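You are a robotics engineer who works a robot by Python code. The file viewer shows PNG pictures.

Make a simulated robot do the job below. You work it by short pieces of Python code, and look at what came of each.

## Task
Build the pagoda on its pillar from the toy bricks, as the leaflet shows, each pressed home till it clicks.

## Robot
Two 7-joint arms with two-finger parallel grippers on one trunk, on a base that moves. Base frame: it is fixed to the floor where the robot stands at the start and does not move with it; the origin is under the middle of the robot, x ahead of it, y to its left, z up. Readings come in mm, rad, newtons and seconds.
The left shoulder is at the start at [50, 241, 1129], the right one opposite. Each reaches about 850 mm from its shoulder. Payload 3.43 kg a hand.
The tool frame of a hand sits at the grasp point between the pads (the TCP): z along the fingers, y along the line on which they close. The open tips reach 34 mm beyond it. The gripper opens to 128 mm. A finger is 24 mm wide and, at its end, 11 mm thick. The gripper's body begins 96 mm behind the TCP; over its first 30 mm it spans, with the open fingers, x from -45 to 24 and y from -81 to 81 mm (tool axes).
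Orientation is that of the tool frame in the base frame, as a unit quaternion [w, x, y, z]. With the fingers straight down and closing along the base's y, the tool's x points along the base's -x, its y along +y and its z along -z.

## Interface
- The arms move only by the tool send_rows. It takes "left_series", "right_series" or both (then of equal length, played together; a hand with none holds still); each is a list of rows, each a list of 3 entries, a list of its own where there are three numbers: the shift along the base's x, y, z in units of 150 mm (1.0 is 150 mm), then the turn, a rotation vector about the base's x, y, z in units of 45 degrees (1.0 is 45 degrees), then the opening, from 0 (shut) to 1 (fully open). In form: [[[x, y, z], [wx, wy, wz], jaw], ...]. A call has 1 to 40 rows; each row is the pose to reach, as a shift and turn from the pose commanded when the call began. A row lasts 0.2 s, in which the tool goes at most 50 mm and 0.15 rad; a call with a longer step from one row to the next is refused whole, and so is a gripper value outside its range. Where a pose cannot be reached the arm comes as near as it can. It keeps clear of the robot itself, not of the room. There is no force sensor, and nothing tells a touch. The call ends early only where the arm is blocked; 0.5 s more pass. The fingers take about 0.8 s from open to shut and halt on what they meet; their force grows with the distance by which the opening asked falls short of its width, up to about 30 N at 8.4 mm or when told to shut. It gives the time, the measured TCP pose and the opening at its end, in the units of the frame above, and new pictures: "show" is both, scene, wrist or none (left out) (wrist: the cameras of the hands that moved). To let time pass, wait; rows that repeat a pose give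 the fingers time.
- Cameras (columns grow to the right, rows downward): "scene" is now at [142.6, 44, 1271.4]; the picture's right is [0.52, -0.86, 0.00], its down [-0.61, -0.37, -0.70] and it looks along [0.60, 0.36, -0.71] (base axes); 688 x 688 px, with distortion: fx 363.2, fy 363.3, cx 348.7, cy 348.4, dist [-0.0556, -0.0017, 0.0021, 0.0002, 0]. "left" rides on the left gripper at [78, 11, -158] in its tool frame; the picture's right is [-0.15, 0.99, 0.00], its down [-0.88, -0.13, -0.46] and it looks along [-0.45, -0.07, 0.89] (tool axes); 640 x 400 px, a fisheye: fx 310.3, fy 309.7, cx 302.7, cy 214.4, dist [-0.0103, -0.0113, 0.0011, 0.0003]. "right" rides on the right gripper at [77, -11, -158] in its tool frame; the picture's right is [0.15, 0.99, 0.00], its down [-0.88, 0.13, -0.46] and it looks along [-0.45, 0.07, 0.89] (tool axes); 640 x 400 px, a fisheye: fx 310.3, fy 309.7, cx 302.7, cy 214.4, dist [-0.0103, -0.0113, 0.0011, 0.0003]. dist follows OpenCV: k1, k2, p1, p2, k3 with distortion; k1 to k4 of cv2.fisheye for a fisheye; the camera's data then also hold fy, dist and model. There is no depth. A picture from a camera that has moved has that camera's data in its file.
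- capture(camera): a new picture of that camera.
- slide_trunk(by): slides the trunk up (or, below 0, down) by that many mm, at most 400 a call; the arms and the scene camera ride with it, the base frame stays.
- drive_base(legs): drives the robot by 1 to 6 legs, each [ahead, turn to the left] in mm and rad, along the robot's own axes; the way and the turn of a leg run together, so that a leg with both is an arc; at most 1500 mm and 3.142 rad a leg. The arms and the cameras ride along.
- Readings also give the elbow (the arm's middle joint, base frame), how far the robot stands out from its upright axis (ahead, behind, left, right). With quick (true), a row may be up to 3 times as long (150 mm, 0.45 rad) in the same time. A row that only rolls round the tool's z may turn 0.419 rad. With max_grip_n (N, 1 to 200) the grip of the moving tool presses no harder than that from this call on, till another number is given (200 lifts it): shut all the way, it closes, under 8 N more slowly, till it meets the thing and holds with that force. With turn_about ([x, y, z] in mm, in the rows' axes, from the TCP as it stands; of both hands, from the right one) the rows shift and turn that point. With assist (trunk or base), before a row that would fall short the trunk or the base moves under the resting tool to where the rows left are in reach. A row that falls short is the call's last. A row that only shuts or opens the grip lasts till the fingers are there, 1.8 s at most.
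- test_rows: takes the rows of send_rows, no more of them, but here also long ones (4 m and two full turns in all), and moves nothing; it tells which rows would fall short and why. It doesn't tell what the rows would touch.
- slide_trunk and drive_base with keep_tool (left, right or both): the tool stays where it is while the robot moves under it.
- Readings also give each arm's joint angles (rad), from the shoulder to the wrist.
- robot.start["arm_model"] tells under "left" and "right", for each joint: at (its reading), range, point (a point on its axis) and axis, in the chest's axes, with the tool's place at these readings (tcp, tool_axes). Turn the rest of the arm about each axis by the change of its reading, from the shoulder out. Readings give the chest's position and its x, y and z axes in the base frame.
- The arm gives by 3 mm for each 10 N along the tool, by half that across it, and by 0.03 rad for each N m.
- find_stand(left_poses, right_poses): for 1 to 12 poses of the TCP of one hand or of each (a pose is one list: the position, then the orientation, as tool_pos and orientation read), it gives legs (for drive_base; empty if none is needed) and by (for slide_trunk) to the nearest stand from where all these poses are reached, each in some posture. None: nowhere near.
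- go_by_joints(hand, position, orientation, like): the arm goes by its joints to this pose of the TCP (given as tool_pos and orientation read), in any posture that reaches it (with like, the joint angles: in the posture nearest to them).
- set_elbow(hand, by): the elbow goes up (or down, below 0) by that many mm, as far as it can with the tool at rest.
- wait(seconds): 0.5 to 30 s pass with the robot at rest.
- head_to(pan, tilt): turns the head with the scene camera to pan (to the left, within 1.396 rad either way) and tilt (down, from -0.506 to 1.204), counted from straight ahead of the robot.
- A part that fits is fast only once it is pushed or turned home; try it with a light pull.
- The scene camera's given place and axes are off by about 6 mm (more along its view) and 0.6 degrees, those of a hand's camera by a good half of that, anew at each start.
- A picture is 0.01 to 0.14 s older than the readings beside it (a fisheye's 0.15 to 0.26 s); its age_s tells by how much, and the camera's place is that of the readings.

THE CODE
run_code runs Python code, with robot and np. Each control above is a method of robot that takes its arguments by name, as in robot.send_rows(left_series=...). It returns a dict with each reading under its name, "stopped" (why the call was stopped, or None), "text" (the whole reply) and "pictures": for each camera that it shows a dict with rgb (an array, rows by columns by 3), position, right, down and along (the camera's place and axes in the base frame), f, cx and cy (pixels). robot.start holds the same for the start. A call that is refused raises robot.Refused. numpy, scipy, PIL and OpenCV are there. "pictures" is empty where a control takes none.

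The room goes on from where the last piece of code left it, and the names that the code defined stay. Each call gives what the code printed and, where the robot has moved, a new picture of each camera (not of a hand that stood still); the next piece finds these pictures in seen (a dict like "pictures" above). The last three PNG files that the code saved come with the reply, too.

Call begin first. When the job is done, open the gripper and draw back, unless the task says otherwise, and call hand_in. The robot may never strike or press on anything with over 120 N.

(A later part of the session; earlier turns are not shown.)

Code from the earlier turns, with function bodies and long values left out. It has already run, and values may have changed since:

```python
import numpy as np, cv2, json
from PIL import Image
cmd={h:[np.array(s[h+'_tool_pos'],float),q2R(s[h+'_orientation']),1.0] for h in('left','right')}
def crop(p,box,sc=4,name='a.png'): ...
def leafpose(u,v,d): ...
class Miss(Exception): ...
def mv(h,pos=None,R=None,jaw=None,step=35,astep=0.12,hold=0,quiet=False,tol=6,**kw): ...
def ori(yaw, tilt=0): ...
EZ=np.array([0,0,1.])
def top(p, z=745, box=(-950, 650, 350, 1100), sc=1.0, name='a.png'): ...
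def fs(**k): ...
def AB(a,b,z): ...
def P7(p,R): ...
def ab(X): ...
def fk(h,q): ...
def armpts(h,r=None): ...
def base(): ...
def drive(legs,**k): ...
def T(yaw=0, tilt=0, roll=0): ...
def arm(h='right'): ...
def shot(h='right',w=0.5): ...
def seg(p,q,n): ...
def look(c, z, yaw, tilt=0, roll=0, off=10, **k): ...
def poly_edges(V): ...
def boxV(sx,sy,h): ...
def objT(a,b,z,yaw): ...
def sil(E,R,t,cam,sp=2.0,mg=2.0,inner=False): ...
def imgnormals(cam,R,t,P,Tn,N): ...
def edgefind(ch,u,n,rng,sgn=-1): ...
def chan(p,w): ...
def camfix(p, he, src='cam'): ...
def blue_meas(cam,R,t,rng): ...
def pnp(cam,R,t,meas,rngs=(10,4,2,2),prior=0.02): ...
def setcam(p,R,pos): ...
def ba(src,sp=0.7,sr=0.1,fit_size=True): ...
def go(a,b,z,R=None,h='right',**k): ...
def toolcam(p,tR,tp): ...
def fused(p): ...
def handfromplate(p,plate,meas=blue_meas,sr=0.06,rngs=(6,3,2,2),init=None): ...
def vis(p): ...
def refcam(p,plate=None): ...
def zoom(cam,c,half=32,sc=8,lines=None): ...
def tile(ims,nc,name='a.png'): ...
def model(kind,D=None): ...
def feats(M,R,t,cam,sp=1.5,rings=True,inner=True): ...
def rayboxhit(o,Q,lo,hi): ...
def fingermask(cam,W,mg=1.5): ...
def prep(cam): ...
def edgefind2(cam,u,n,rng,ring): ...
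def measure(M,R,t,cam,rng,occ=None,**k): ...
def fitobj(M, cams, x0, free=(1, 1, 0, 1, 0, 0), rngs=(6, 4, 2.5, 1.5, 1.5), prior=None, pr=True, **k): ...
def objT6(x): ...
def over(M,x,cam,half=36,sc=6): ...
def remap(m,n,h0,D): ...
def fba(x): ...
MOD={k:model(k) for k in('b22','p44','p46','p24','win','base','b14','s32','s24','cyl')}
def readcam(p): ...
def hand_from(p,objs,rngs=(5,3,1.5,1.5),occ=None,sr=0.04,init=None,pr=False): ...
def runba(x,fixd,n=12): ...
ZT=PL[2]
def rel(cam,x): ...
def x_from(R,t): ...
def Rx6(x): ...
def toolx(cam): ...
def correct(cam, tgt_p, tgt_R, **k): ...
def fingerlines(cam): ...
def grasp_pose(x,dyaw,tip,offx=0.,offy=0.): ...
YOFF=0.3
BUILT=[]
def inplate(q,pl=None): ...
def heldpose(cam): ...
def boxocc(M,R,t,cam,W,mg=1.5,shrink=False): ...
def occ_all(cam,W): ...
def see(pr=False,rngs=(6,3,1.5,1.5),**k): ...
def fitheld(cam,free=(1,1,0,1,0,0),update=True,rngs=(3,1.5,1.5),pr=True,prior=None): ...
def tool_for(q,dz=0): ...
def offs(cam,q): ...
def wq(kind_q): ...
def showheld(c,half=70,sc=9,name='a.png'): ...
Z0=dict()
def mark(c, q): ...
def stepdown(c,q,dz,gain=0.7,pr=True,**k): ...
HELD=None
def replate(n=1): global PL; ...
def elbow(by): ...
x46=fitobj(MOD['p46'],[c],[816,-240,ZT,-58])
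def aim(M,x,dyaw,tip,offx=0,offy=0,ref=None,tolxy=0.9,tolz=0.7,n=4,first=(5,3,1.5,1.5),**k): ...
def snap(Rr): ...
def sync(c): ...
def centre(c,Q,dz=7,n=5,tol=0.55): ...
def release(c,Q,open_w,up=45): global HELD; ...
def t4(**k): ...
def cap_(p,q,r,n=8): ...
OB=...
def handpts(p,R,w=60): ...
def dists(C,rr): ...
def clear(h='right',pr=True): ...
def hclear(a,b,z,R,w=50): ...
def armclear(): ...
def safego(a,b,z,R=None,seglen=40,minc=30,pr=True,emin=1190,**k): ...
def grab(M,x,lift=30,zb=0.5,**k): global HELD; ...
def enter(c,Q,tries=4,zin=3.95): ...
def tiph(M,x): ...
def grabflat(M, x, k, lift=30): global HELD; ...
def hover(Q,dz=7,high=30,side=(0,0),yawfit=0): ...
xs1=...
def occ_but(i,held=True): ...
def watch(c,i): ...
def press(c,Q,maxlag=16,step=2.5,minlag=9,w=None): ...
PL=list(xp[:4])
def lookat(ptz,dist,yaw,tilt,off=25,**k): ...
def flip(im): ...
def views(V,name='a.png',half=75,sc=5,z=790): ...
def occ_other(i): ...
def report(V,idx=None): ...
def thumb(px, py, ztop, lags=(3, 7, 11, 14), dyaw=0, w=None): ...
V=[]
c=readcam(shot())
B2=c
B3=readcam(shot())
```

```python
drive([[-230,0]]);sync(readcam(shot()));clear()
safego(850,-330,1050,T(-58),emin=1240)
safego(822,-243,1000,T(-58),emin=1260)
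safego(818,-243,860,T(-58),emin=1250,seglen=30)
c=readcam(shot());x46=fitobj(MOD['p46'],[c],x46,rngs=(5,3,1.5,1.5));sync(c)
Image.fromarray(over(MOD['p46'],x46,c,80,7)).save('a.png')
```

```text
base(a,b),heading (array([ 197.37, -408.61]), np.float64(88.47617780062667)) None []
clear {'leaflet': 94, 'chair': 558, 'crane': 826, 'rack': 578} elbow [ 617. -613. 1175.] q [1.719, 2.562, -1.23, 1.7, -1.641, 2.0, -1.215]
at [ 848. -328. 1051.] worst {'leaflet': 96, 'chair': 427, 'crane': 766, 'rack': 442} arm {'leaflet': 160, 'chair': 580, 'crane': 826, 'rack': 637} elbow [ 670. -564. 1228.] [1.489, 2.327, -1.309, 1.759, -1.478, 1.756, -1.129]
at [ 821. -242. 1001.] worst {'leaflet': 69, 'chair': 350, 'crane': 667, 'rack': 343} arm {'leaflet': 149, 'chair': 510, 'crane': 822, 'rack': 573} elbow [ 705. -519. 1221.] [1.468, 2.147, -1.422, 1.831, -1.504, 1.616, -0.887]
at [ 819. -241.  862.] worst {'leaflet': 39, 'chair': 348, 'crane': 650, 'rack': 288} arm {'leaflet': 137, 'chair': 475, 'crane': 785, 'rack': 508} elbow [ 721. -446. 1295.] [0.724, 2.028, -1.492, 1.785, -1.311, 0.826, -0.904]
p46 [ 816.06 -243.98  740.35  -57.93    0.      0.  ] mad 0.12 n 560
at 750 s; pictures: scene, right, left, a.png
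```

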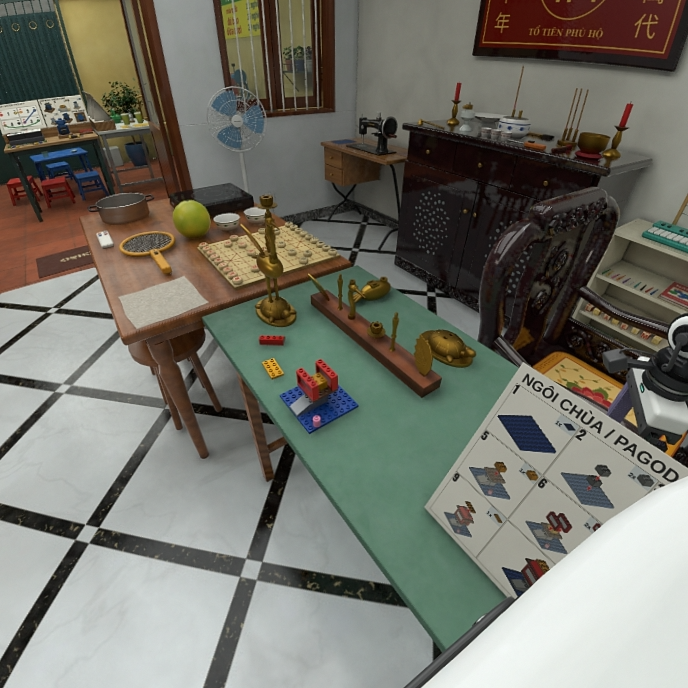

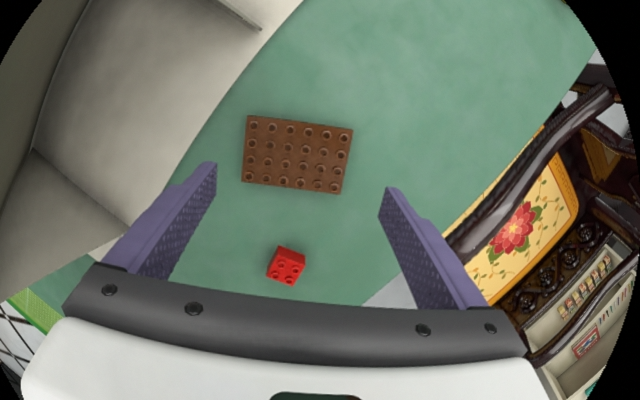

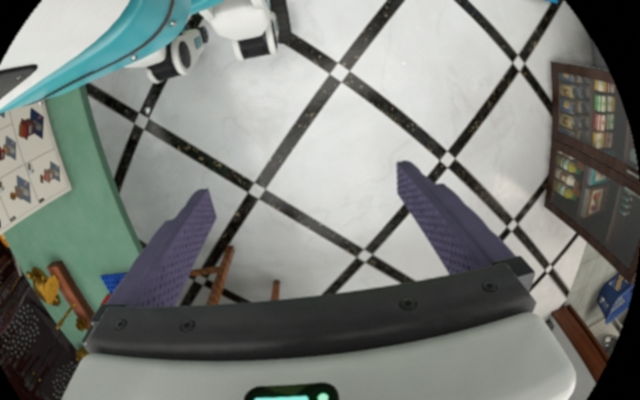

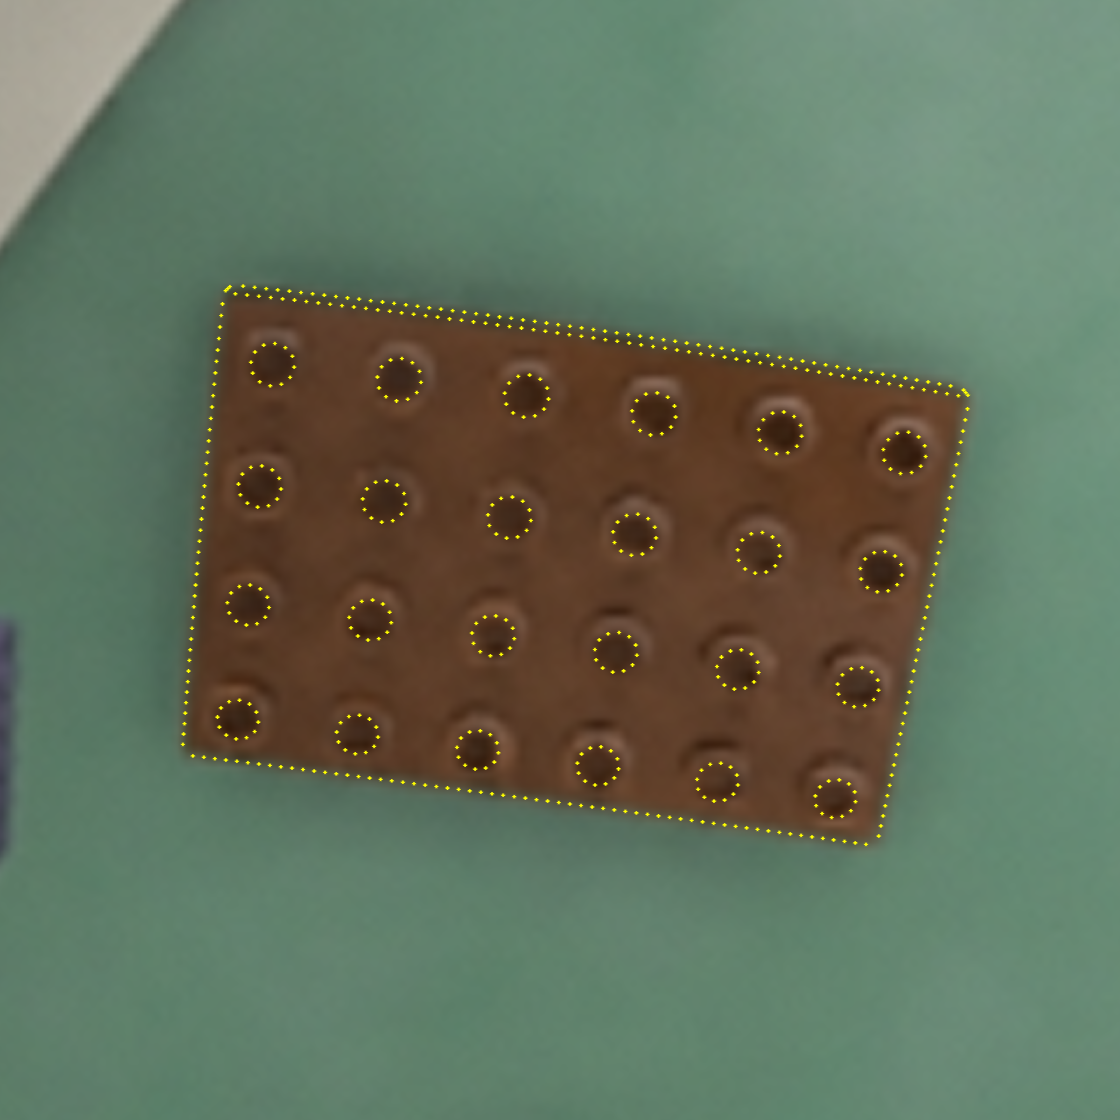

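```python
def pickflat(M,x,dyaw=0,emin=1190):
    gp,gR=grasp_pose(x,dyaw,35);safego(*ab(gp),gR,seglen=30,emin=emin)
    x,c=aim(M,x,dyaw,15,tolxy=1.5,tolz=3,n=1)
    x,c=aim(M,x,dyaw,4,tolz=1.2);clear()
    k,h=tiph(M,x)
    for i in range(4):
        mv('right',cmd['right'][0]-EZ*(h-0.3),quiet=True,tol=9);k,h=tiph(M,x);print('tip %.2f'%h)
        if h<0.8: break
    return x,grabflat(M,x,k)
x46,c=pickflat(MOD['p46'],x46,emin=1230);fitheld(c,(1,1,0,1,0,0));sync(c)
```

```text
at [ 816. -245.  808.] worst {'leaflet': 41, 'chair': 350, 'crane': 651, 'rack': 285} arm {'leaflet': 104, 'chair': 463, 'crane': 773, 'rack': 475} elbow [ 734. -422. 1269.] [0.688, 1.909, -1.585, 1.714, -1.335, 0.702, -0.895]
 obj [ 815.85 -244.52  740.35  -57.95] to go [ -0.1    0.12 -18.41] [ 0.18 -0.04 -0.25]
 obj [ 816.21 -244.57  740.35  -57.97] to go [ 0.21  0.66 -0.37] [-0.12  0.05  0.11]
 obj [ 816.18 -244.53  740.35  -57.98] to go [  0.13   0.71 -11.47] [-0.13  0.13  0.11]
 obj [ 816.25 -244.98  740.35  -57.95] to go [ 0.16  0.51 -0.2 ] [-0.11  0.09  0.14]
clear {'leaflet': 54, 'chair': 353, 'crane': 658, 'rack': 287} elbow [ 739. -408. 1254.] q [0.665, 1.841, -1.628, 1.669, -1.344, 0.627, -0.878]
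tip 0.17
width 94.9
p46 [ 814.61 -245.18  740.03  -57.99    0.      0.  ] mad 0.16 n 463
  z before 34.16548465863904 rel [ 0.    0.35 34.08]
width 94.9
  in hand [-0.18  0.39 34.43] turn vs before [-0.04 -0.44  0.02]
  in hand [-0.09  0.38 34.27] turn vs before [-0.   -0.   -0.09]
  in hand [-0.05  0.37 34.17] turn vs before [-0. -0. -0.]
  in hand [-0.05  0.36 34.17] turn vs before [-0.    0.   -0.08]
at 760 s; pictures: scene, right, a.png
```

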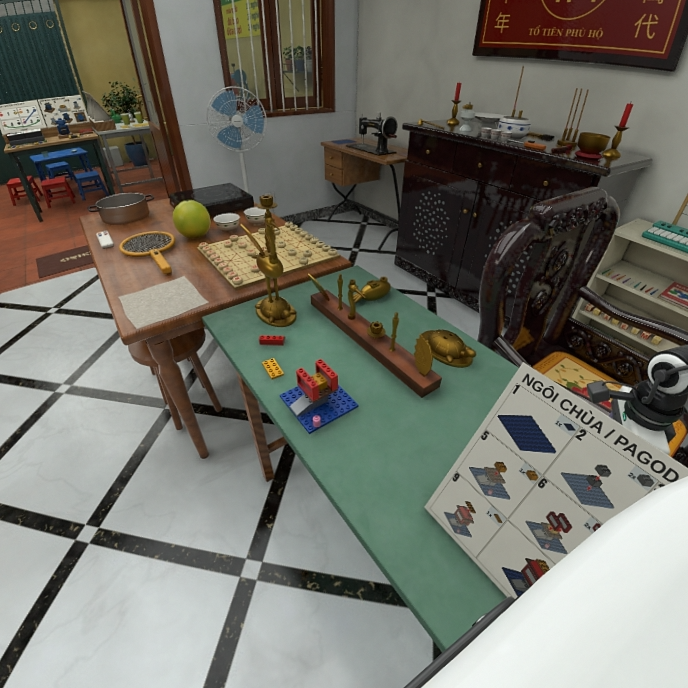

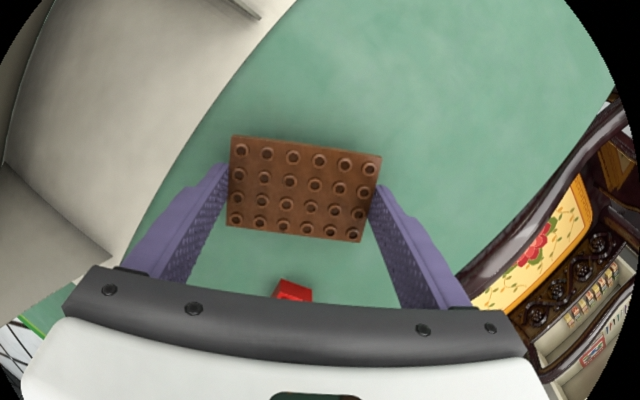

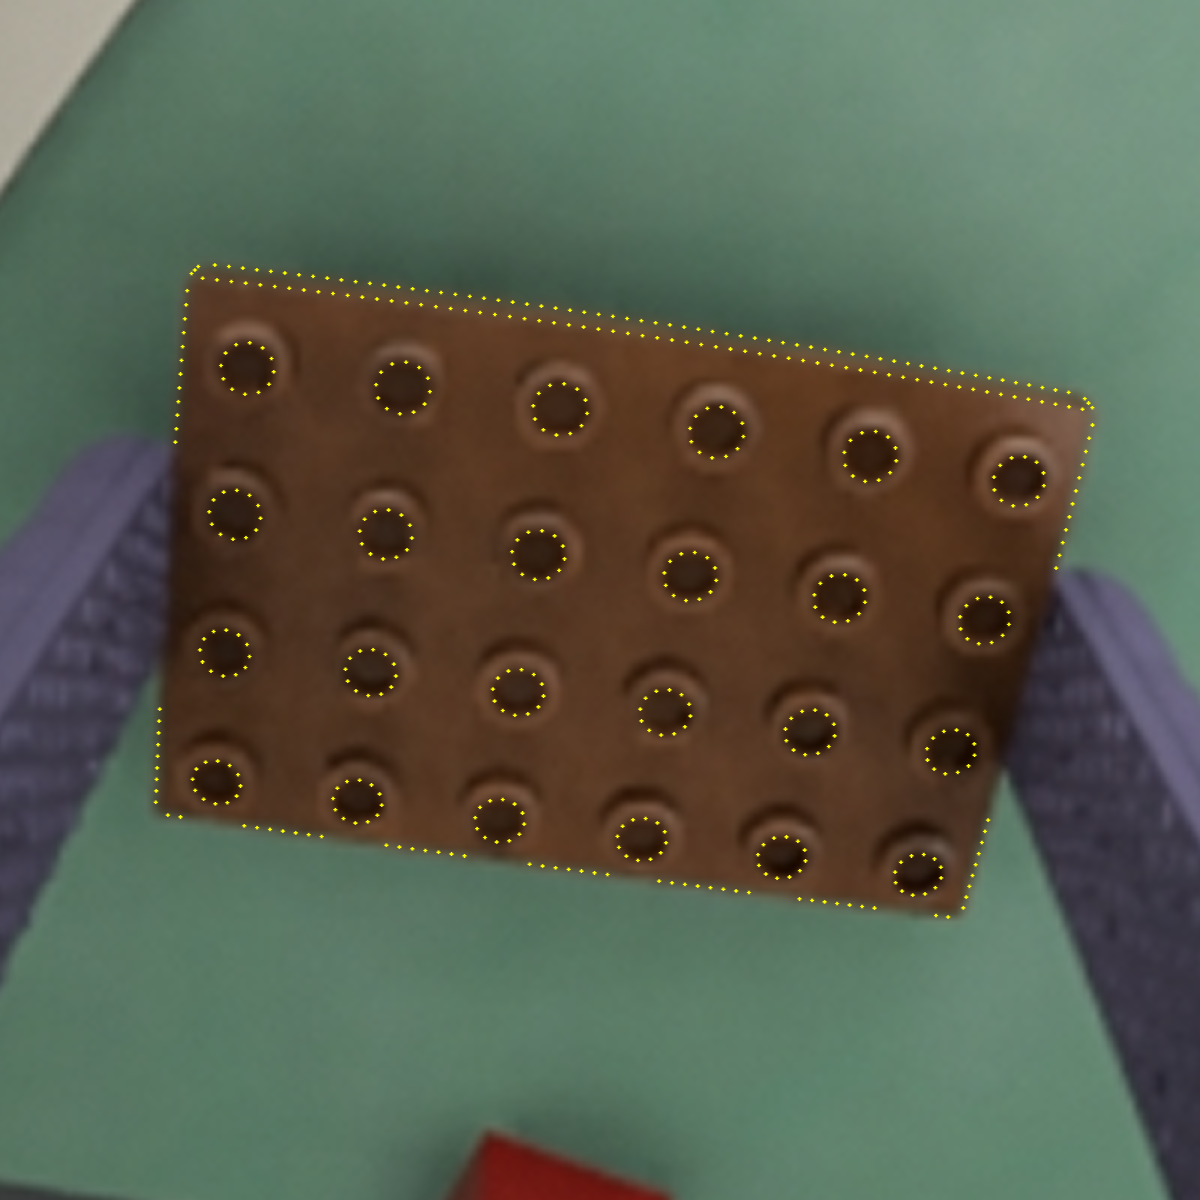

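```python
safego(845,-230,900,T(-58),emin=1240,seglen=30)
safego(845,-150,1040,T(-30),emin=1240)
safego(790,-90,1060,T(1),emin=1240)
drive([[0,0.02],[235,0]]);sync(readcam(shot()));clear()
safego(560,215,980,T(1.2))
Q=[-0.4,0.1,6.4+38.4+6.4+38.4-0.3,0.2]
def enter(c,Q):
    c=stepdown(c,Q,5.3);o=offs(c,Q)
    if np.hypot(o[0],o[1])>0.45 and o[2]>4.8: c=stepdown(c,Q,5.0)
    c=stepdown(c,Q,3.5);o=offs(c,Q)
    c=stepdown(c,Q,2.0,gain=0.7 if o[2]>3.95 else 0.3);return c
c=hover(Q,yawfit=1);c=enter(c,Q);showheld(c,125,5)
```

```text
at [ 845. -230.  900.] worst {'leaflet': 48, 'chair': 328, 'crane': 646, 'rack': 286} arm {'leaflet': 171, 'chair': 466, 'crane': 789, 'rack': 523} elbow [ 721. -450. 1300.] [0.754, 2.042, -1.405, 1.691, -1.244, 0.972, -1.0]
at [ 848. -150. 1040.] worst {'leaflet': 80, 'chair': 252, 'crane': 623, 'rack': 280} arm {'leaflet': 200, 'chair': 435, 'crane': 754, 'rack': 539} elbow [ 730. -426. 1288.] [0.737, 1.944, -0.841, 1.529, -1.292, 1.522, -1.391]
at [ 793.  -90. 1060.] worst {'leaflet': 102, 'chair': 244, 'crane': 531, 'rack': 258} arm {'leaflet': 172, 'chair': 408, 'crane': 695, 'rack': 501} elbow [ 745. -381. 1248.] [0.681, 1.735, -0.531, 1.583, -1.442, 1.728, -1.684]
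base(a,b),heading (array([ 196.61, -168.01]), np.float64(89.56479761137524)) None []
clear {'leaflet': 171, 'chair': 200, 'crane': 320, 'rack': 142} elbow [ 744. -133. 1247.] q [0.682, 1.737, -0.532, 1.583, -1.44, 1.726, -1.684]
at [562. 214. 979.] worst {'leaflet': 107, 'chair': 228, 'crane': 183, 'rack': 111} arm {'leaflet': 179, 'chair': 312, 'crane': 360, 'rack': 322} elbow [ 730.  -31. 1253.] [2.222, 1.283, -2.267, 2.028, -1.442, 1.44, -0.929]
base [515.08 221.15 740.35   1.27   0.     0.  ] mad 0.14 n 198
plate [515.08 221.15 740.35   1.27] mad 0.12 199
  in hand [-0.11  0.39 34.17] turn vs before [ 0.   -0.    0.01]
[-1.69 -0.25 30.69 -0.19  0.02 -0.01]
[ 0.48 -0.67 11.46  0.13 -0.23 -0.02]
 centre [-0.19 -0.85  6.9   0.12  0.07  0.02]
 centre [-0.29 -0.67  7.05  0.19  0.06  0.02]
 centre [ 0.39  0.06  7.1   0.15  0.08 -0.08]
aim 5.3 offs [ 0.38  0.11  5.35  0.11  0.11 -0.01] lag 0.0 plate-vs-reading [-0.05 -0.09 -0.04] w 94.9 mad 0.11
aim 3.5 offs [-0.28  0.07  3.52  0.07 -0.01 -0.03] lag 0.0 plate-vs-reading [ 0.09  0.22 -0.02] w 94.9 mad 0.11
aim 2.0 offs [-0.29  0.15  3.3   0.01 -0.08 -0.08] lag 1.3 plate-vs-reading [-0.2  -0.7   0.36] w 94.9 mad 0.12
at 791 s; pictures: scene, right, left, a.png
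```

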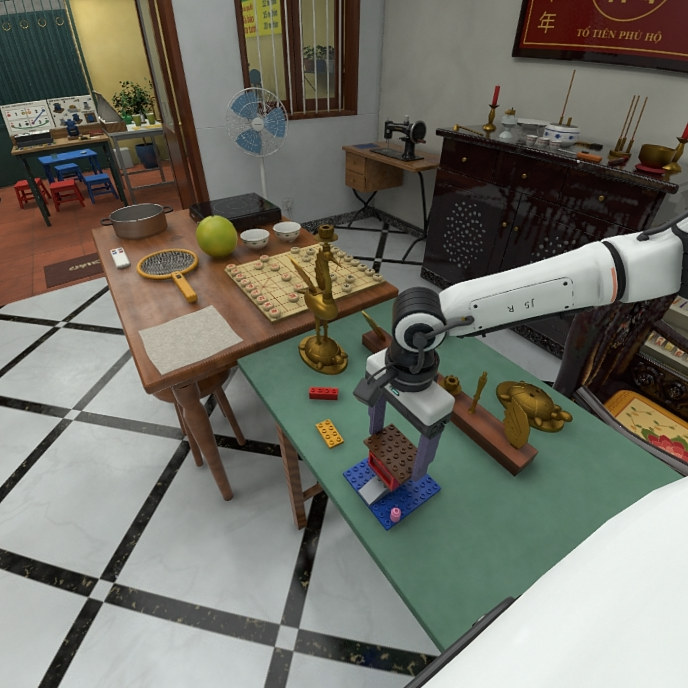

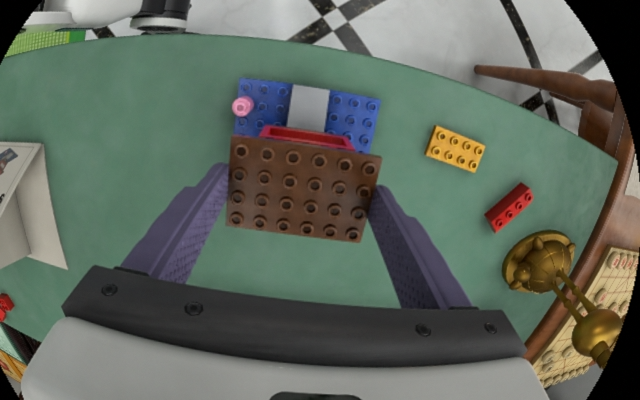

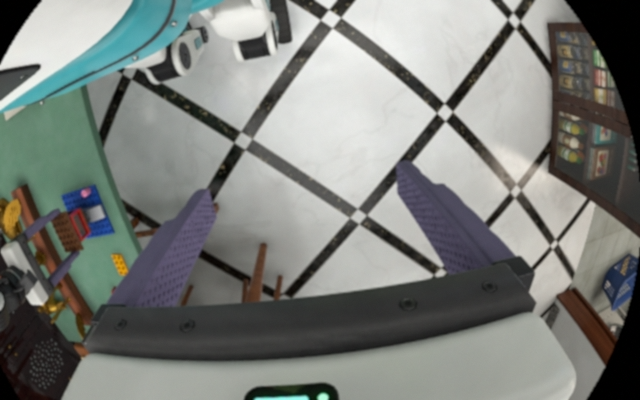

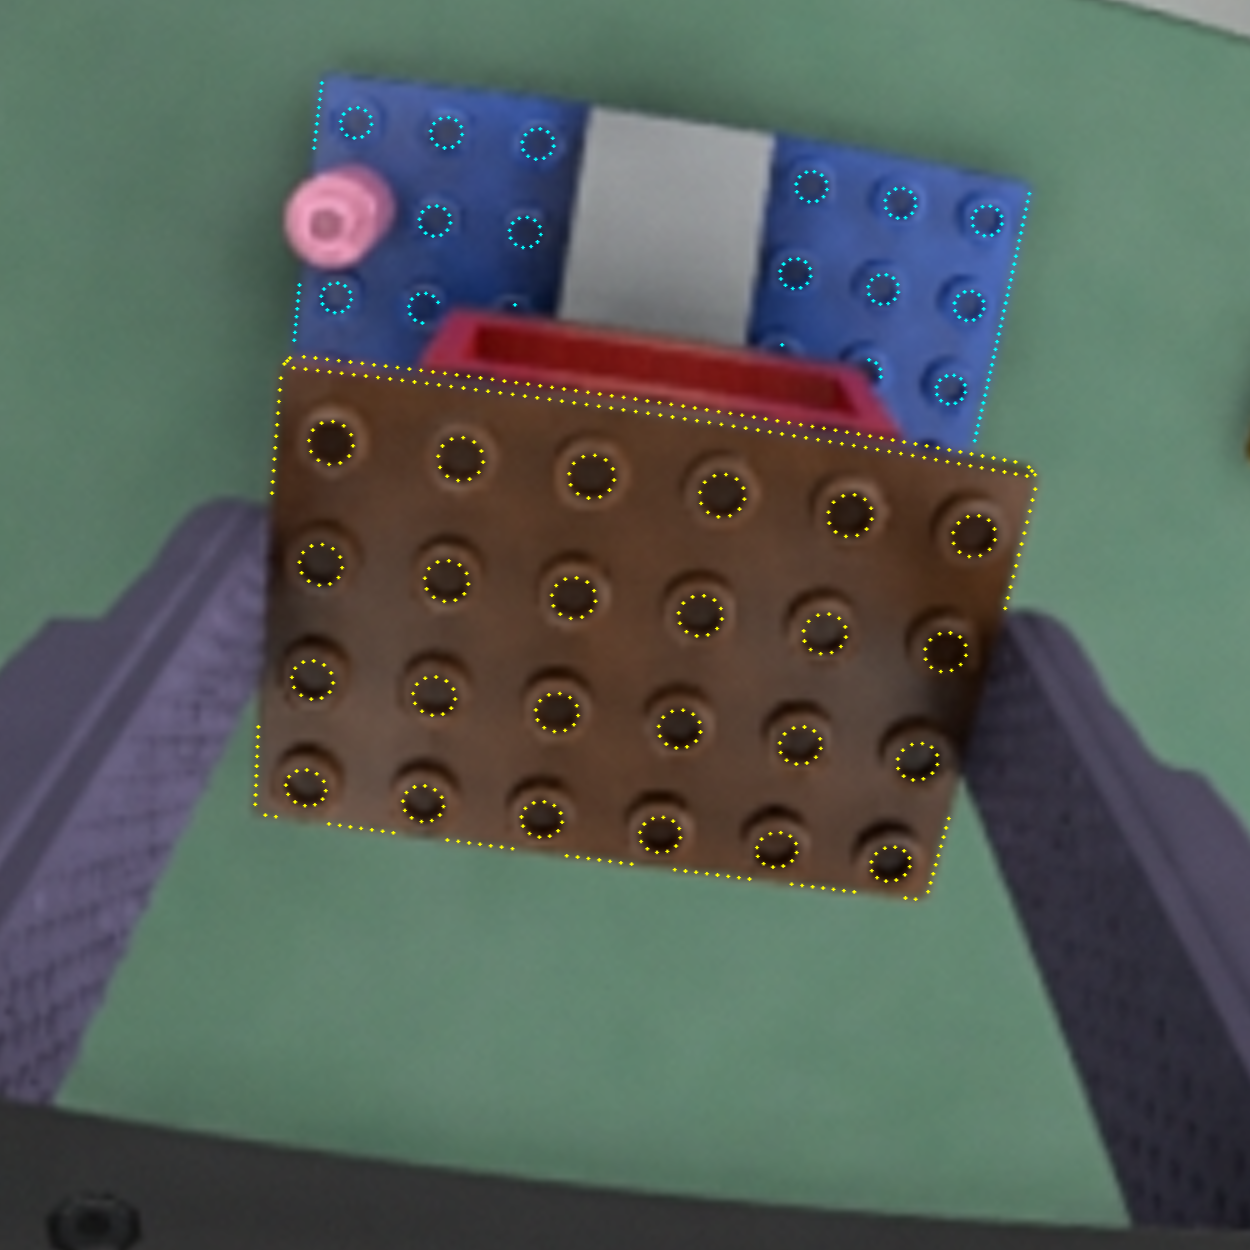

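```python
def press(c,Q,maxlag=16,step=2.5,minlag=9,slip=False):
    o=offs(c,Q);z0=o[2];dz=cmd['right'][0][2]-Z0['off'];hist=[];o0=o
    while True:
        dz-=step;c=stepdown(c,Q,dz,gain=0);o=offs(c,Q);hist.append(o[2]);lag=o[2]-dz
        if slip:
            xs_=fitheld(c,(1,1,1,1,1,1),False);r=rel(c,xs_)
            if np.linalg.norm(r[1]-HELD['rel'][1])>1.5 or (r[0]*HELD['rel'][0].inv()).magnitude()>0.03: print('SLIP');return c,False
        if np.hypot(*(o-o0)[:2])>1.0 or c['mad']>0.25: print('SIDEWAYS');return c,False
        if len(hist)>=3 and hist[-3]-hist[-1]<0.22 and z0-o[2]>2.6 and lag>minlag: print('home; travel %.2f'%(z0-o[2]));return c,True
        if lag>maxlag or o[2]<-1.5: print('limit; travel %.2f'%(z0-o[2]));return c,False
c,ok=press(c,Q,maxlag=14,step=2,minlag=11,slip=True)
```

```text
aim 0.0 offs [-0.29  0.08  3.07  0.08 -0.11 -0.07] lag 3.1 plate-vs-reading [-0.15 -0.58  0.33] w 94.9 mad 0.12
  in hand [-0.1   0.37 34.12] turn vs before [ 0.21 -0.37  0.05]
aim -2.0 offs [-0.23  0.17  2.82 -0.02 -0.11 -0.09] lag 4.8 plate-vs-reading [-0.27 -0.62  0.38] w 94.9 mad 0.12
  in hand [-0.11  0.37 34.14] turn vs before [ 0.19 -0.41  0.06]
aim -4.0 offs [-0.19  0.17  2.6   0.01 -0.08 -0.08] lag 6.6 plate-vs-reading [-0.8  -0.12 -0.38] w 94.9 mad 0.12
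  in hand [-0.1   0.36 34.13] turn vs before [ 0.18 -0.41  0.06]
aim -6.0 offs [-0.21  0.14  2.15 -0.25 -0.15 -0.15] lag 8.2 plate-vs-reading [-0.82 -1.14 -0.37] w 94.9 mad 0.11
  in hand [-0.16  0.36 34.2 ] turn vs before [ 0.21 -0.39  0.06]
aim -8.0 offs [-0.21  0.16 -0.21 -0.29 -0.12 -0.07] lag 7.8 plate-vs-reading [-1.75  0.17  0.12] w 94.9 mad 0.11
  in hand [-0.29  0.39 34.36] turn vs before [ 0.07 -0.36  0.  ]
aim -10.0 offs [-0.12  0.27 -0.34 -0.25 -0.17 -0.09] lag 9.7 plate-vs-reading [-1.92  0.16  0.12] w 94.9 mad 0.12
  in hand [-0.27  0.37 34.34] turn vs before [ 0.11 -0.41  0.02]
aim -12.0 offs [-0.12  0.3  -0.31 -0.25 -0.15 -0.08] lag 11.7 plate-vs-reading [-1.14  0.57 -0.18] w 94.9 mad 0.11
  in hand [-0.29  0.38 34.39] turn vs before [ 0.1  -0.39  0.02]
home; travel 3.61
at 797 s; pictures: scene, right
```

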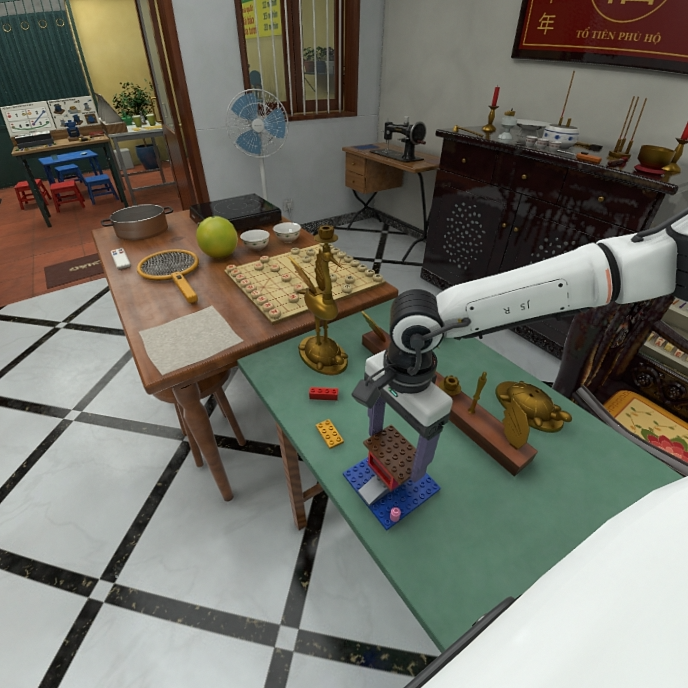

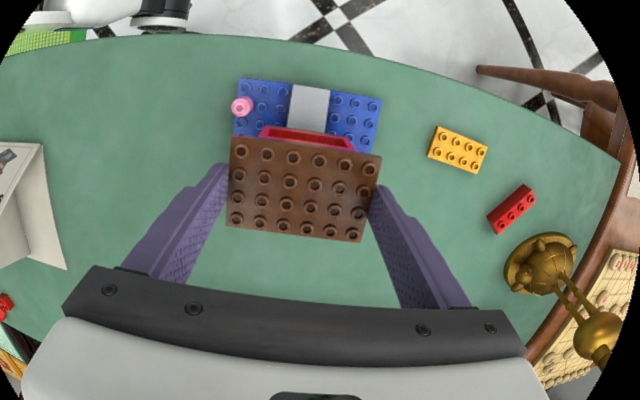

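```python
c=release(c,Q,110,up=50)
x=fitobj(MOD['p46'],[c],inplate(Q),free=(1,1,1,1,1,1),rngs=(2,1.5));print(x-inplate(Q))
for tilt in (0,8,12,16,20):
    R=T(53.5,tilt);p=AB(xs1[0],xs1[1],ZT+9)-R.apply([0,0,34]);print(tilt,ab(p),[hclear(*ab(p-R.apply([0,0,d])),R,80)['crane'] for d in (0,30,60,120,180)])
print(hclear(610,335,781,T(10),80))
```

```text
aim -1.1 offs [ 0.27  0.1  -0.29 -0.16  0.11 -0.1 ] lag 0.8 plate-vs-reading [-0.01 -0.27  0.03] w 94.9 mad 0.12
base [513.9  221.02 740.35   1.42   0.     0.  ] mad 0.12 n 183
p46 [513.9  221.36 829.03   1.51  -0.11  -0.46] mad 0.13 n 543
[ 0.4   0.25 -0.63 -0.11 -0.11 -0.46]
0 [525.57 475.45 783.35] [3, 5, 6, 10, 23]
8 [522.75 471.65 783.02] [36, 41, 50, 45, 67]
12 [521.36 469.77 782.61] [54, 60, 66, 64, 86]
16 [519.99 467.92 782.04] [68, 79, 82, 83, 106]
20 [518.65 466.11 781.3 ] [69, 84, 99, 101, 126]
{'leaflet': 327, 'chair': 350, 'crane': 90, 'rack': 65}
at 802 s; pictures: scene, right
```

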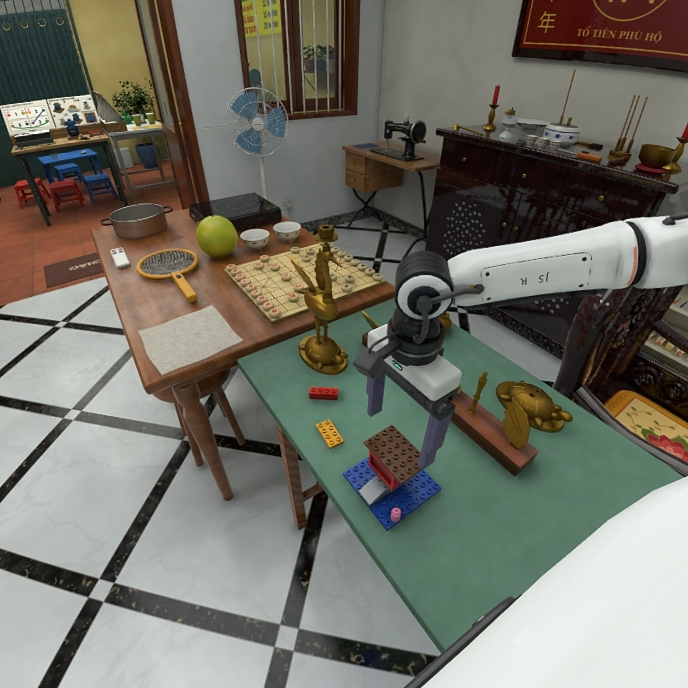

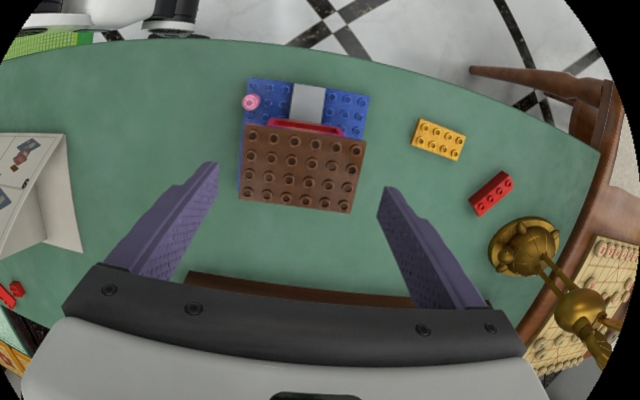

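```python
OB['pagoda']=np.vstack([cap_([PL[0]+dx,PL[1]-30,z],[PL[0]+dx,PL[1]+30,z],22,5) for dx in(-15,15) for z in(800,822,845)])
def safego2(a,b,z,R=None,**k):
    # the pagoda counts only on ways that do not end on it
    return safego(a,b,z,R,**k)
PAG=OB.pop('pagoda')
safego(PL[0],PL[1]+30,960,T(53.5,16),jaw=82/128)
drive([[70,0]]);sync(readcam(shot()))
R16=T(53.5,16)
def tgrasp(x,R,tip,offx,back=0):
    Ro,t=Rx6(x);return t+Ro.apply([offx,0,0])+EZ*tip-R.apply([0,YOFF,34+back])
safego(*ab(tgrasp(xs1,R16,9,2,150)),R16)
safego(*ab(tgrasp(xs1,R16,9,2,45)),R16,seglen=30)
c=readcam(shot());xs1=fitobj(MOD['s24'],[c],xs1,rngs=(5,3,1.5,1.5));sync(c)
Image.fromarray(over(MOD['s24'],xs1,c,80,7)).save('a.png')
```

```text
at [516. 252. 962.] worst {'leaflet': 183, 'chair': 300, 'crane': 180, 'rack': 170} arm {'leaflet': 192, 'chair': 307, 'crane': 347, 'rack': 330} elbow [ 710.   21. 1255.] [1.99, 1.121, -2.114, 2.169, -1.799, 1.363, -1.457]
base(a,b),heading (array([196.48, -95.51]), np.float64(89.96586806796682)) None []
at [496. 436. 926.] worst {'leaflet': 226, 'chair': 298, 'crane': 90, 'rack': 173} arm {'leaflet': 241, 'chair': 333, 'crane': 191, 'rack': 307} elbow [ 647.  174. 1249.] [1.831, 0.799, -2.084, 1.691, -1.719, 1.213, -1.59]
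at [512. 457. 828.] worst {'leaflet': 236, 'chair': 331, 'crane': 81, 'rack': 141} arm {'leaflet': 236, 'chair': 335, 'crane': 135, 'rack': 252} elbow [ 630.  194. 1198.] [1.606, 0.724, -2.112, 1.473, -1.81, 1.021, -1.627]
s24 [ 526.08  474.25  740.35 -126.93    0.      0.  ] mad 0.20 n 257
at 812 s; pictures: scene, right, left, a.png
```

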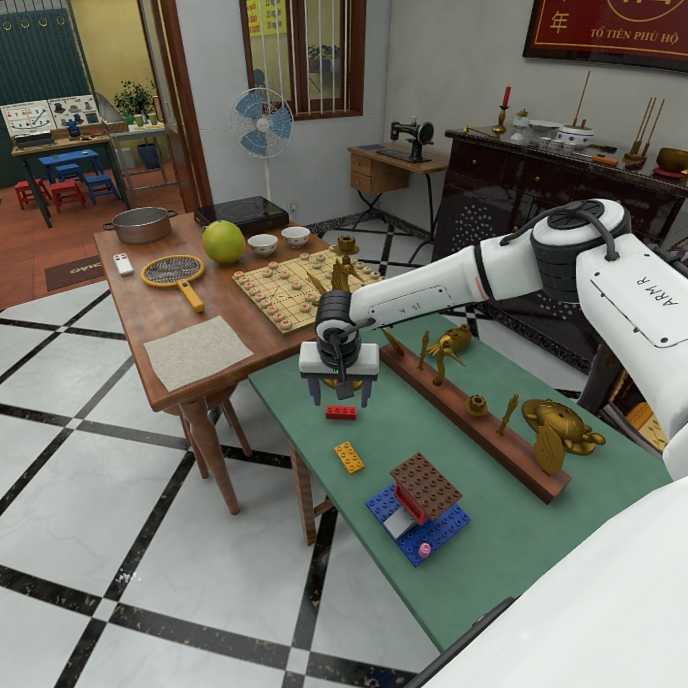

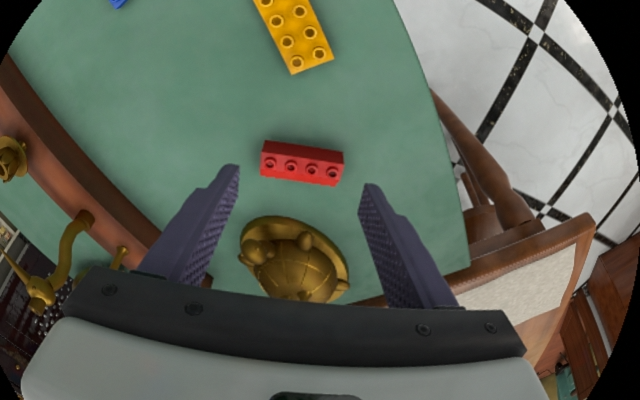

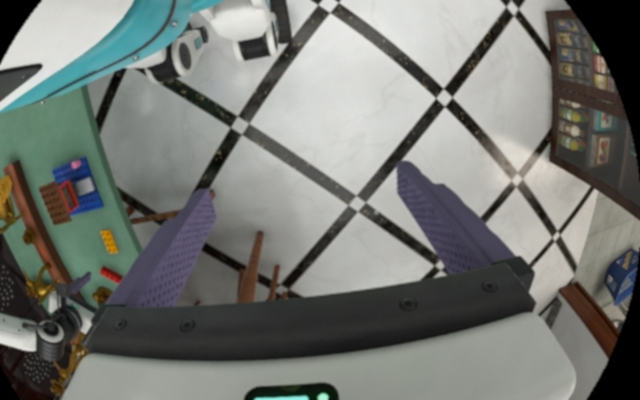

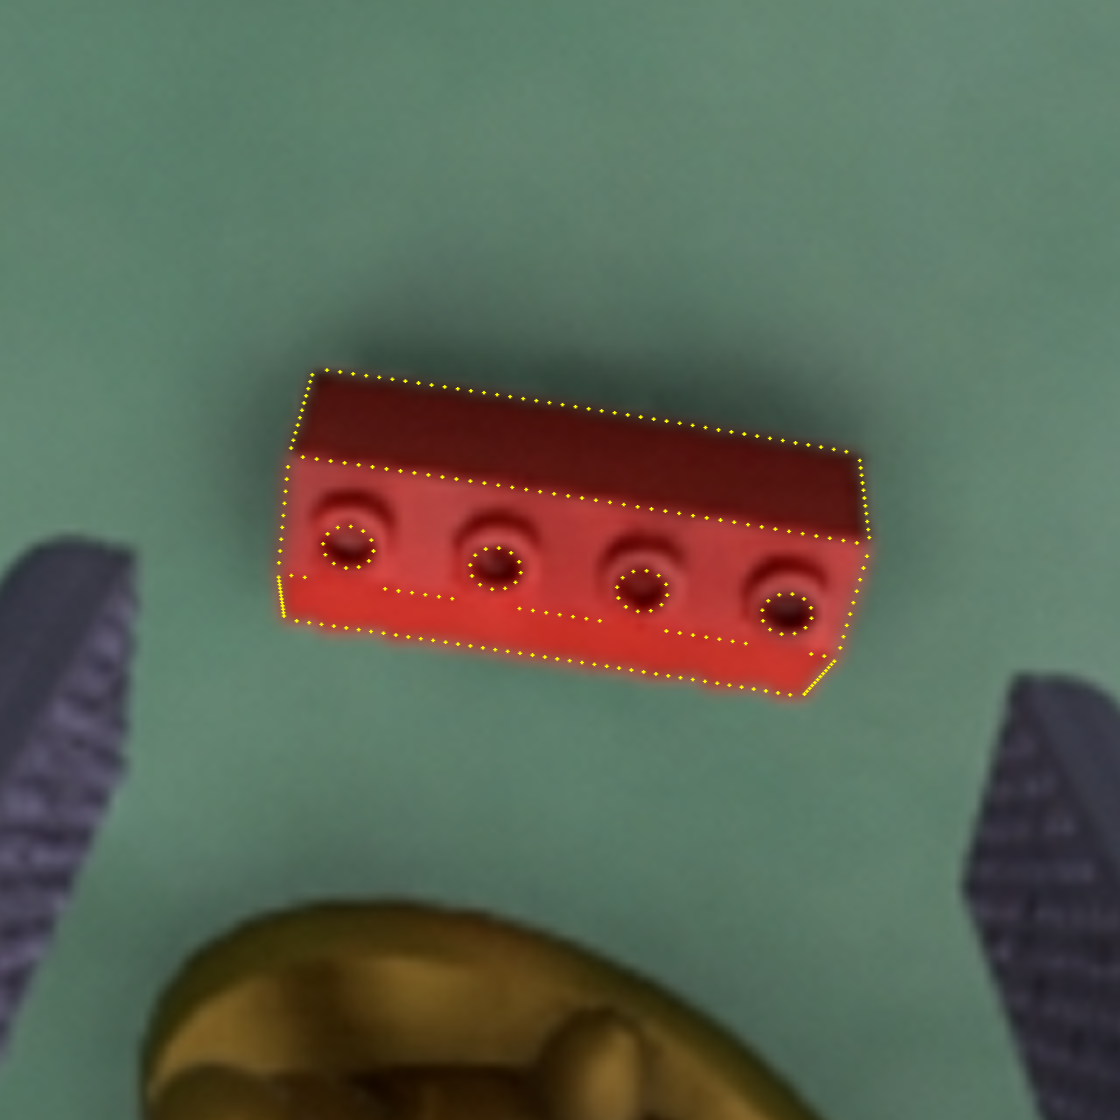

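```python
import inspect
print(OB)
c=readcam(shot());print(ab(c['vp']),c['w'])
x=fitobj(MOD['s24'],[c],xs1)
Image.fromarray(c['rgb']).save('b.png')
Image.fromarray(over(MOD['s24'],x,c,80,6)).save('a.png')
```

```text
{'leaflet': array([[ 543.  ,  -97.  ,  738.  ,    0.  ],
       [ 543.  , -117.  ,  738.  ,    0.  ],
       [ 543.  , -137.  ,  738.  ,    0.  ],
       ...,
       [ 654.91, -432.  ,  908.09,    3.  ],
       [ 647.45, -432.  ,  926.55,    3.  ],
       [ 640.  , -432.  ,  945.  ,    3.  ]], shape=(354, 4)), 'chair': array([[1045.  ,  171.  , 1095.  ,   25.  ],
       [1095.56,  171.  , 1095.  ,   25.  ],
       [1146.11,  171.  , 1095.  ,   25.  ],
       [1196.67,  171.  , 1095.  ,   25.  ],
       [1247.22,  171.  , 1095.  ,   25.  ],
       [1297.78,  171.  , 1095.  ,   25.  ],
       [1348.33,  171.  , 1095.  ,   25.  ],
       [1398.89,  171.  , 1095.  ,   25.  ],
       [1449.44,  171.  , 1095.  ,   25.  ],
       [1500.  ,  171.  , 1095.  ,   25.  ],
       [1030.  ,  171.  ,  700.  ,   25.  ],
       [1031.67,  171.  ,  743.89,   25.  ],
       [1033.33,  171.  ,  787.78,   25.  ],
       [1035.  ,  171.  ,  831.67,   25.  ],
       [1036.67,  171.  ,  875.56,   25.  ],
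       [1038.33,  171.  ,  919.44,   25.  ],
       [1040.  ,  171.  ,  963.33,   25.  ],
       [1041.67,  171.  , 1007.22,   25.  ],
       [1043.33,  171.  , 1051.11,   25.  ],
       [1045.  ,  171.  , 1095.  ,   25.  ]]), 'crane': array([[ 590.  ,  549.  , 1035.  ,    7.  ],
       [ 590.43,  542.  , 1034.29,    7.  ],
       [ 590.86,  535.  , 1033.57,    7.  ],
       [ 591.29,  528.  , 1032.86,    7.  ],
       [ 591.71,  521.  , 1032.14,    7.  ],
       [ 592.14,  514.  , 1031.43,    7.  ],
       [ 592.57,  507.  , 1030.71,    7.  ],
       [ 593.  ,  500.  , 1030.  ,    7.  ],
       [ 590.  ,  549.  , 1035.  ,   16.  ],
       [ 589.86,  548.86, 1042.14,   16.  ],
       [ 589.71,  548.71, 1049.29,   16.  ],
       [ 589.57,  548.57, 1056.43,   16.  ],
       [ 589.43,  548.43, 1063.57,   16.  ],
       [ 589.29,  548.29, 1070.71,   16.  ],
       [ 589.14,  548.14, 1077.86,   16.  ],
       [ 589.  ,  548.  , 1085.  ,   16.  ],
       [ 589.  ,  548.  , 1070.  ,   28.  ],
       [ 589.  ,  548.  , 1072.  ,   28.  ],
       [ 590.  ,  549.  , 1035.  ,   14.  ],
       [ 589.86,  550.57, 1020.  ,   14.  ],
       [ 589.71,  552.14, 1005.  ,   14.  ],
       [ 589.57,  553.71,  990.  ,   14.  ],
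       [ 589.43,  555.29,  975.  ,   14.  ],
       [ 589.29,  556.86,  960.  ,   14.  ],
       [ 589.14,  558.43,  945.  ,   14.  ],
       [ 589.  ,  560.  ,  930.  ,   14.  ],
       [ 589.  ,  565.  ,  903.  ,   35.  ],
       [ 588.43,  571.43,  903.  ,   35.  ],
       [ 587.86,  577.86,  903.  ,   35.  ],
       [ 587.29,  584.29,  903.  ,   35.  ],
       [ 586.71,  590.71,  903.  ,   35.  ],
       [ 586.14,  597.14,  903.  ,   35.  ],
       [ 585.57,  603.57,  903.  ,   35.  ],
       [ 585.  ,  610.  ,  903.  ,   35.  ],
       [ 585.  ,  610.  ,  903.  ,   15.  ],
       [ 583.  ,  617.14,  903.29,   15.  ],
       [ 581.  ,  624.29,  903.57,   15.  ],
       [ 579.  ,  631.43,  903.86,   15.  ],
       [ 577.  ,  638.57,  904.14,   15.  ],
       [ 575.  ,  645.71,  904.43,   15.  ],
       [ 573.  ,  652.86,  904.71,   15.  ],
       [ 571.  ,  660.  ,  905.  ,   15.  ],
       [ 580.  ,  600.  ,  940.  ,   25.  ],
       [ 576.29,  606.29,  948.57,   25.  ],
       [ 572.57,  612.57,  957.14,   25.  ],
       [ 568.86,  618.86,  965.71,   25.  ],
       [ 565.14,  625.14,  974.29,   25.  ],
       [ 561.43,  631.43,  982.86,   25.  ],
       [ 557.71,  637.71,  991.43,   25.  ],
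       [ 554.  ,  644.  , 1000.  ,   25.  ],
       [ 600.  ,  600.  ,  940.  ,   25.  ],
       [ 605.29,  607.57,  948.57,   25.  ],
       [ 610.57,  615.14,  957.14,   25.  ],
       [ 615.86,  622.71,  965.71,   25.  ],
       [ 621.14,  630.29,  974.29,   25.  ],
       [ 626.43,  637.86,  982.86,   25.  ],
       [ 631.71,  645.43,  991.43,   25.  ],
       [ 637.  ,  653.  , 1000.  ,   25.  ],
       [ 595.  ,  600.  ,  780.  ,   22.  ],
       [ 594.14,  598.57,  794.29,   22.  ],
       [ 593.29,  597.14,  808.57,   22.  ],
       [ 592.43,  595.71,  822.86,   22.  ],
       [ 591.57,  594.29,  837.14,   22.  ],
       [ 590.71,  592.86,  851.43,   22.  ],
       [ 589.86,  591.43,  865.71,   22.  ],
       [ 589.  ,  590.  ,  880.  ,   22.  ],
       [ 599.  ,  575.  ,  745.  ,   55.  ],
       [ 599.  ,  597.5 ,  745.  ,   55.  ],
       [ 599.  ,  620.  ,  745.  ,   55.  ]]), 'rack': array([[741.  , 236.  , 765.  ,   7.  ],
       [741.  , 236.  , 782.  ,   7.  ],
       [741.  , 236.  , 799.  ,   7.  ],
       [741.  , 236.  , 816.  ,   7.  ],
       [741.  , 236.  , 833.  ,   7.  ],
       [741.  , 236.  , 850.  ,   7.  ],
       [741.  , 236.  , 867.  ,   7.  ],
       [741.  , 236.  , 884.  ,   7.  ],
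       [741.  , 302.  , 770.  ,  24.  ],
       [741.  , 302.  , 785.  ,  24.  ],
       [741.  , 302.  , 800.  ,  24.  ],
       [746.  , 421.  , 765.  ,  14.  ],
       [745.  , 419.14, 781.43,  14.  ],
       [744.  , 417.29, 797.86,  14.  ],
       [743.  , 415.43, 814.29,  14.  ],
       [742.  , 413.57, 830.71,  14.  ],
       [741.  , 411.71, 847.14,  14.  ],
       [740.  , 409.86, 863.57,  14.  ],
       [739.  , 408.  , 880.  ,  14.  ],
       [739.  , 408.  , 872.  ,   6.  ],
       [739.  , 400.  , 871.57,   6.  ],
       [739.  , 392.  , 871.14,   6.  ],
       [739.  , 384.  , 870.71,   6.  ],
       [739.  , 376.  , 870.29,   6.  ],
       [739.  , 368.  , 869.86,   6.  ],
       [739.  , 360.  , 869.43,   6.  ],
       [739.  , 352.  , 869.  ,   6.  ],
       [741.  , 473.  , 765.  ,   7.  ],
       [740.  , 470.86, 782.14,   7.  ],
       [739.  , 468.71, 799.29,   7.  ],
       [738.  , 466.57, 816.43,   7.  ],
       [737.  , 464.43, 833.57,   7.  ],
       [736.  , 462.29, 850.71,   7.  ],
       [735.  , 460.14, 867.86,   7.  ],
       [734.  , 458.  , 885.  ,   7.  ],
       [737.  , 534.  , 765.  ,  18.  ],
       [731.29, 538.71, 777.86,  18.  ],
       [725.57, 543.43, 790.71,  18.  ],
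       [719.86, 548.14, 803.57,  18.  ],
       [714.14, 552.86, 816.43,  18.  ],
       [708.43, 557.57, 829.29,  18.  ],
       [702.71, 562.29, 842.14,  18.  ],
       [697.  , 567.  , 855.  ,  18.  ],
       [750.  , 130.  , 780.  ,  25.  ],
       [752.86, 137.14, 787.86,  25.  ],
       [755.71, 144.29, 795.71,  25.  ],
       [758.57, 151.43, 803.57,  25.  ],
       [761.43, 158.57, 811.43,  25.  ],
       [764.29, 165.71, 819.29,  25.  ],
       [767.14, 172.86, 827.14,  25.  ],
       [770.  , 180.  , 835.  ,  25.  ],
       [840.  , 510.  , 765.  ,  32.  ],
       [852.86, 509.29, 766.43,  32.  ],
       [865.71, 508.57, 767.86,  32.  ],
       [878.57, 507.86, 769.29,  32.  ],
       [891.43, 507.14, 770.71,  32.  ],
       [904.29, 506.43, 772.14,  32.  ],
       [917.14, 505.71, 773.57,  32.  ],
       [930.  , 505.  , 775.  ,  32.  ],
       [890.  , 170.  , 750.  ,  55.  ],
       [890.  , 185.  , 750.  ,  55.  ],
       [890.  , 200.  , 750.  ,  55.  ],
       [905.  , 105.  , 775.  ,  18.  ],
       [905.  , 106.  , 776.  ,  18.  ]])}
[512.68 455.83 827.41] 81.7
s24 [ 526.03  474.21  740.35 -126.88    0.      0.  ] mad 0.21 n 256
at 812 s; pictures: scene, b.png, a.png
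```

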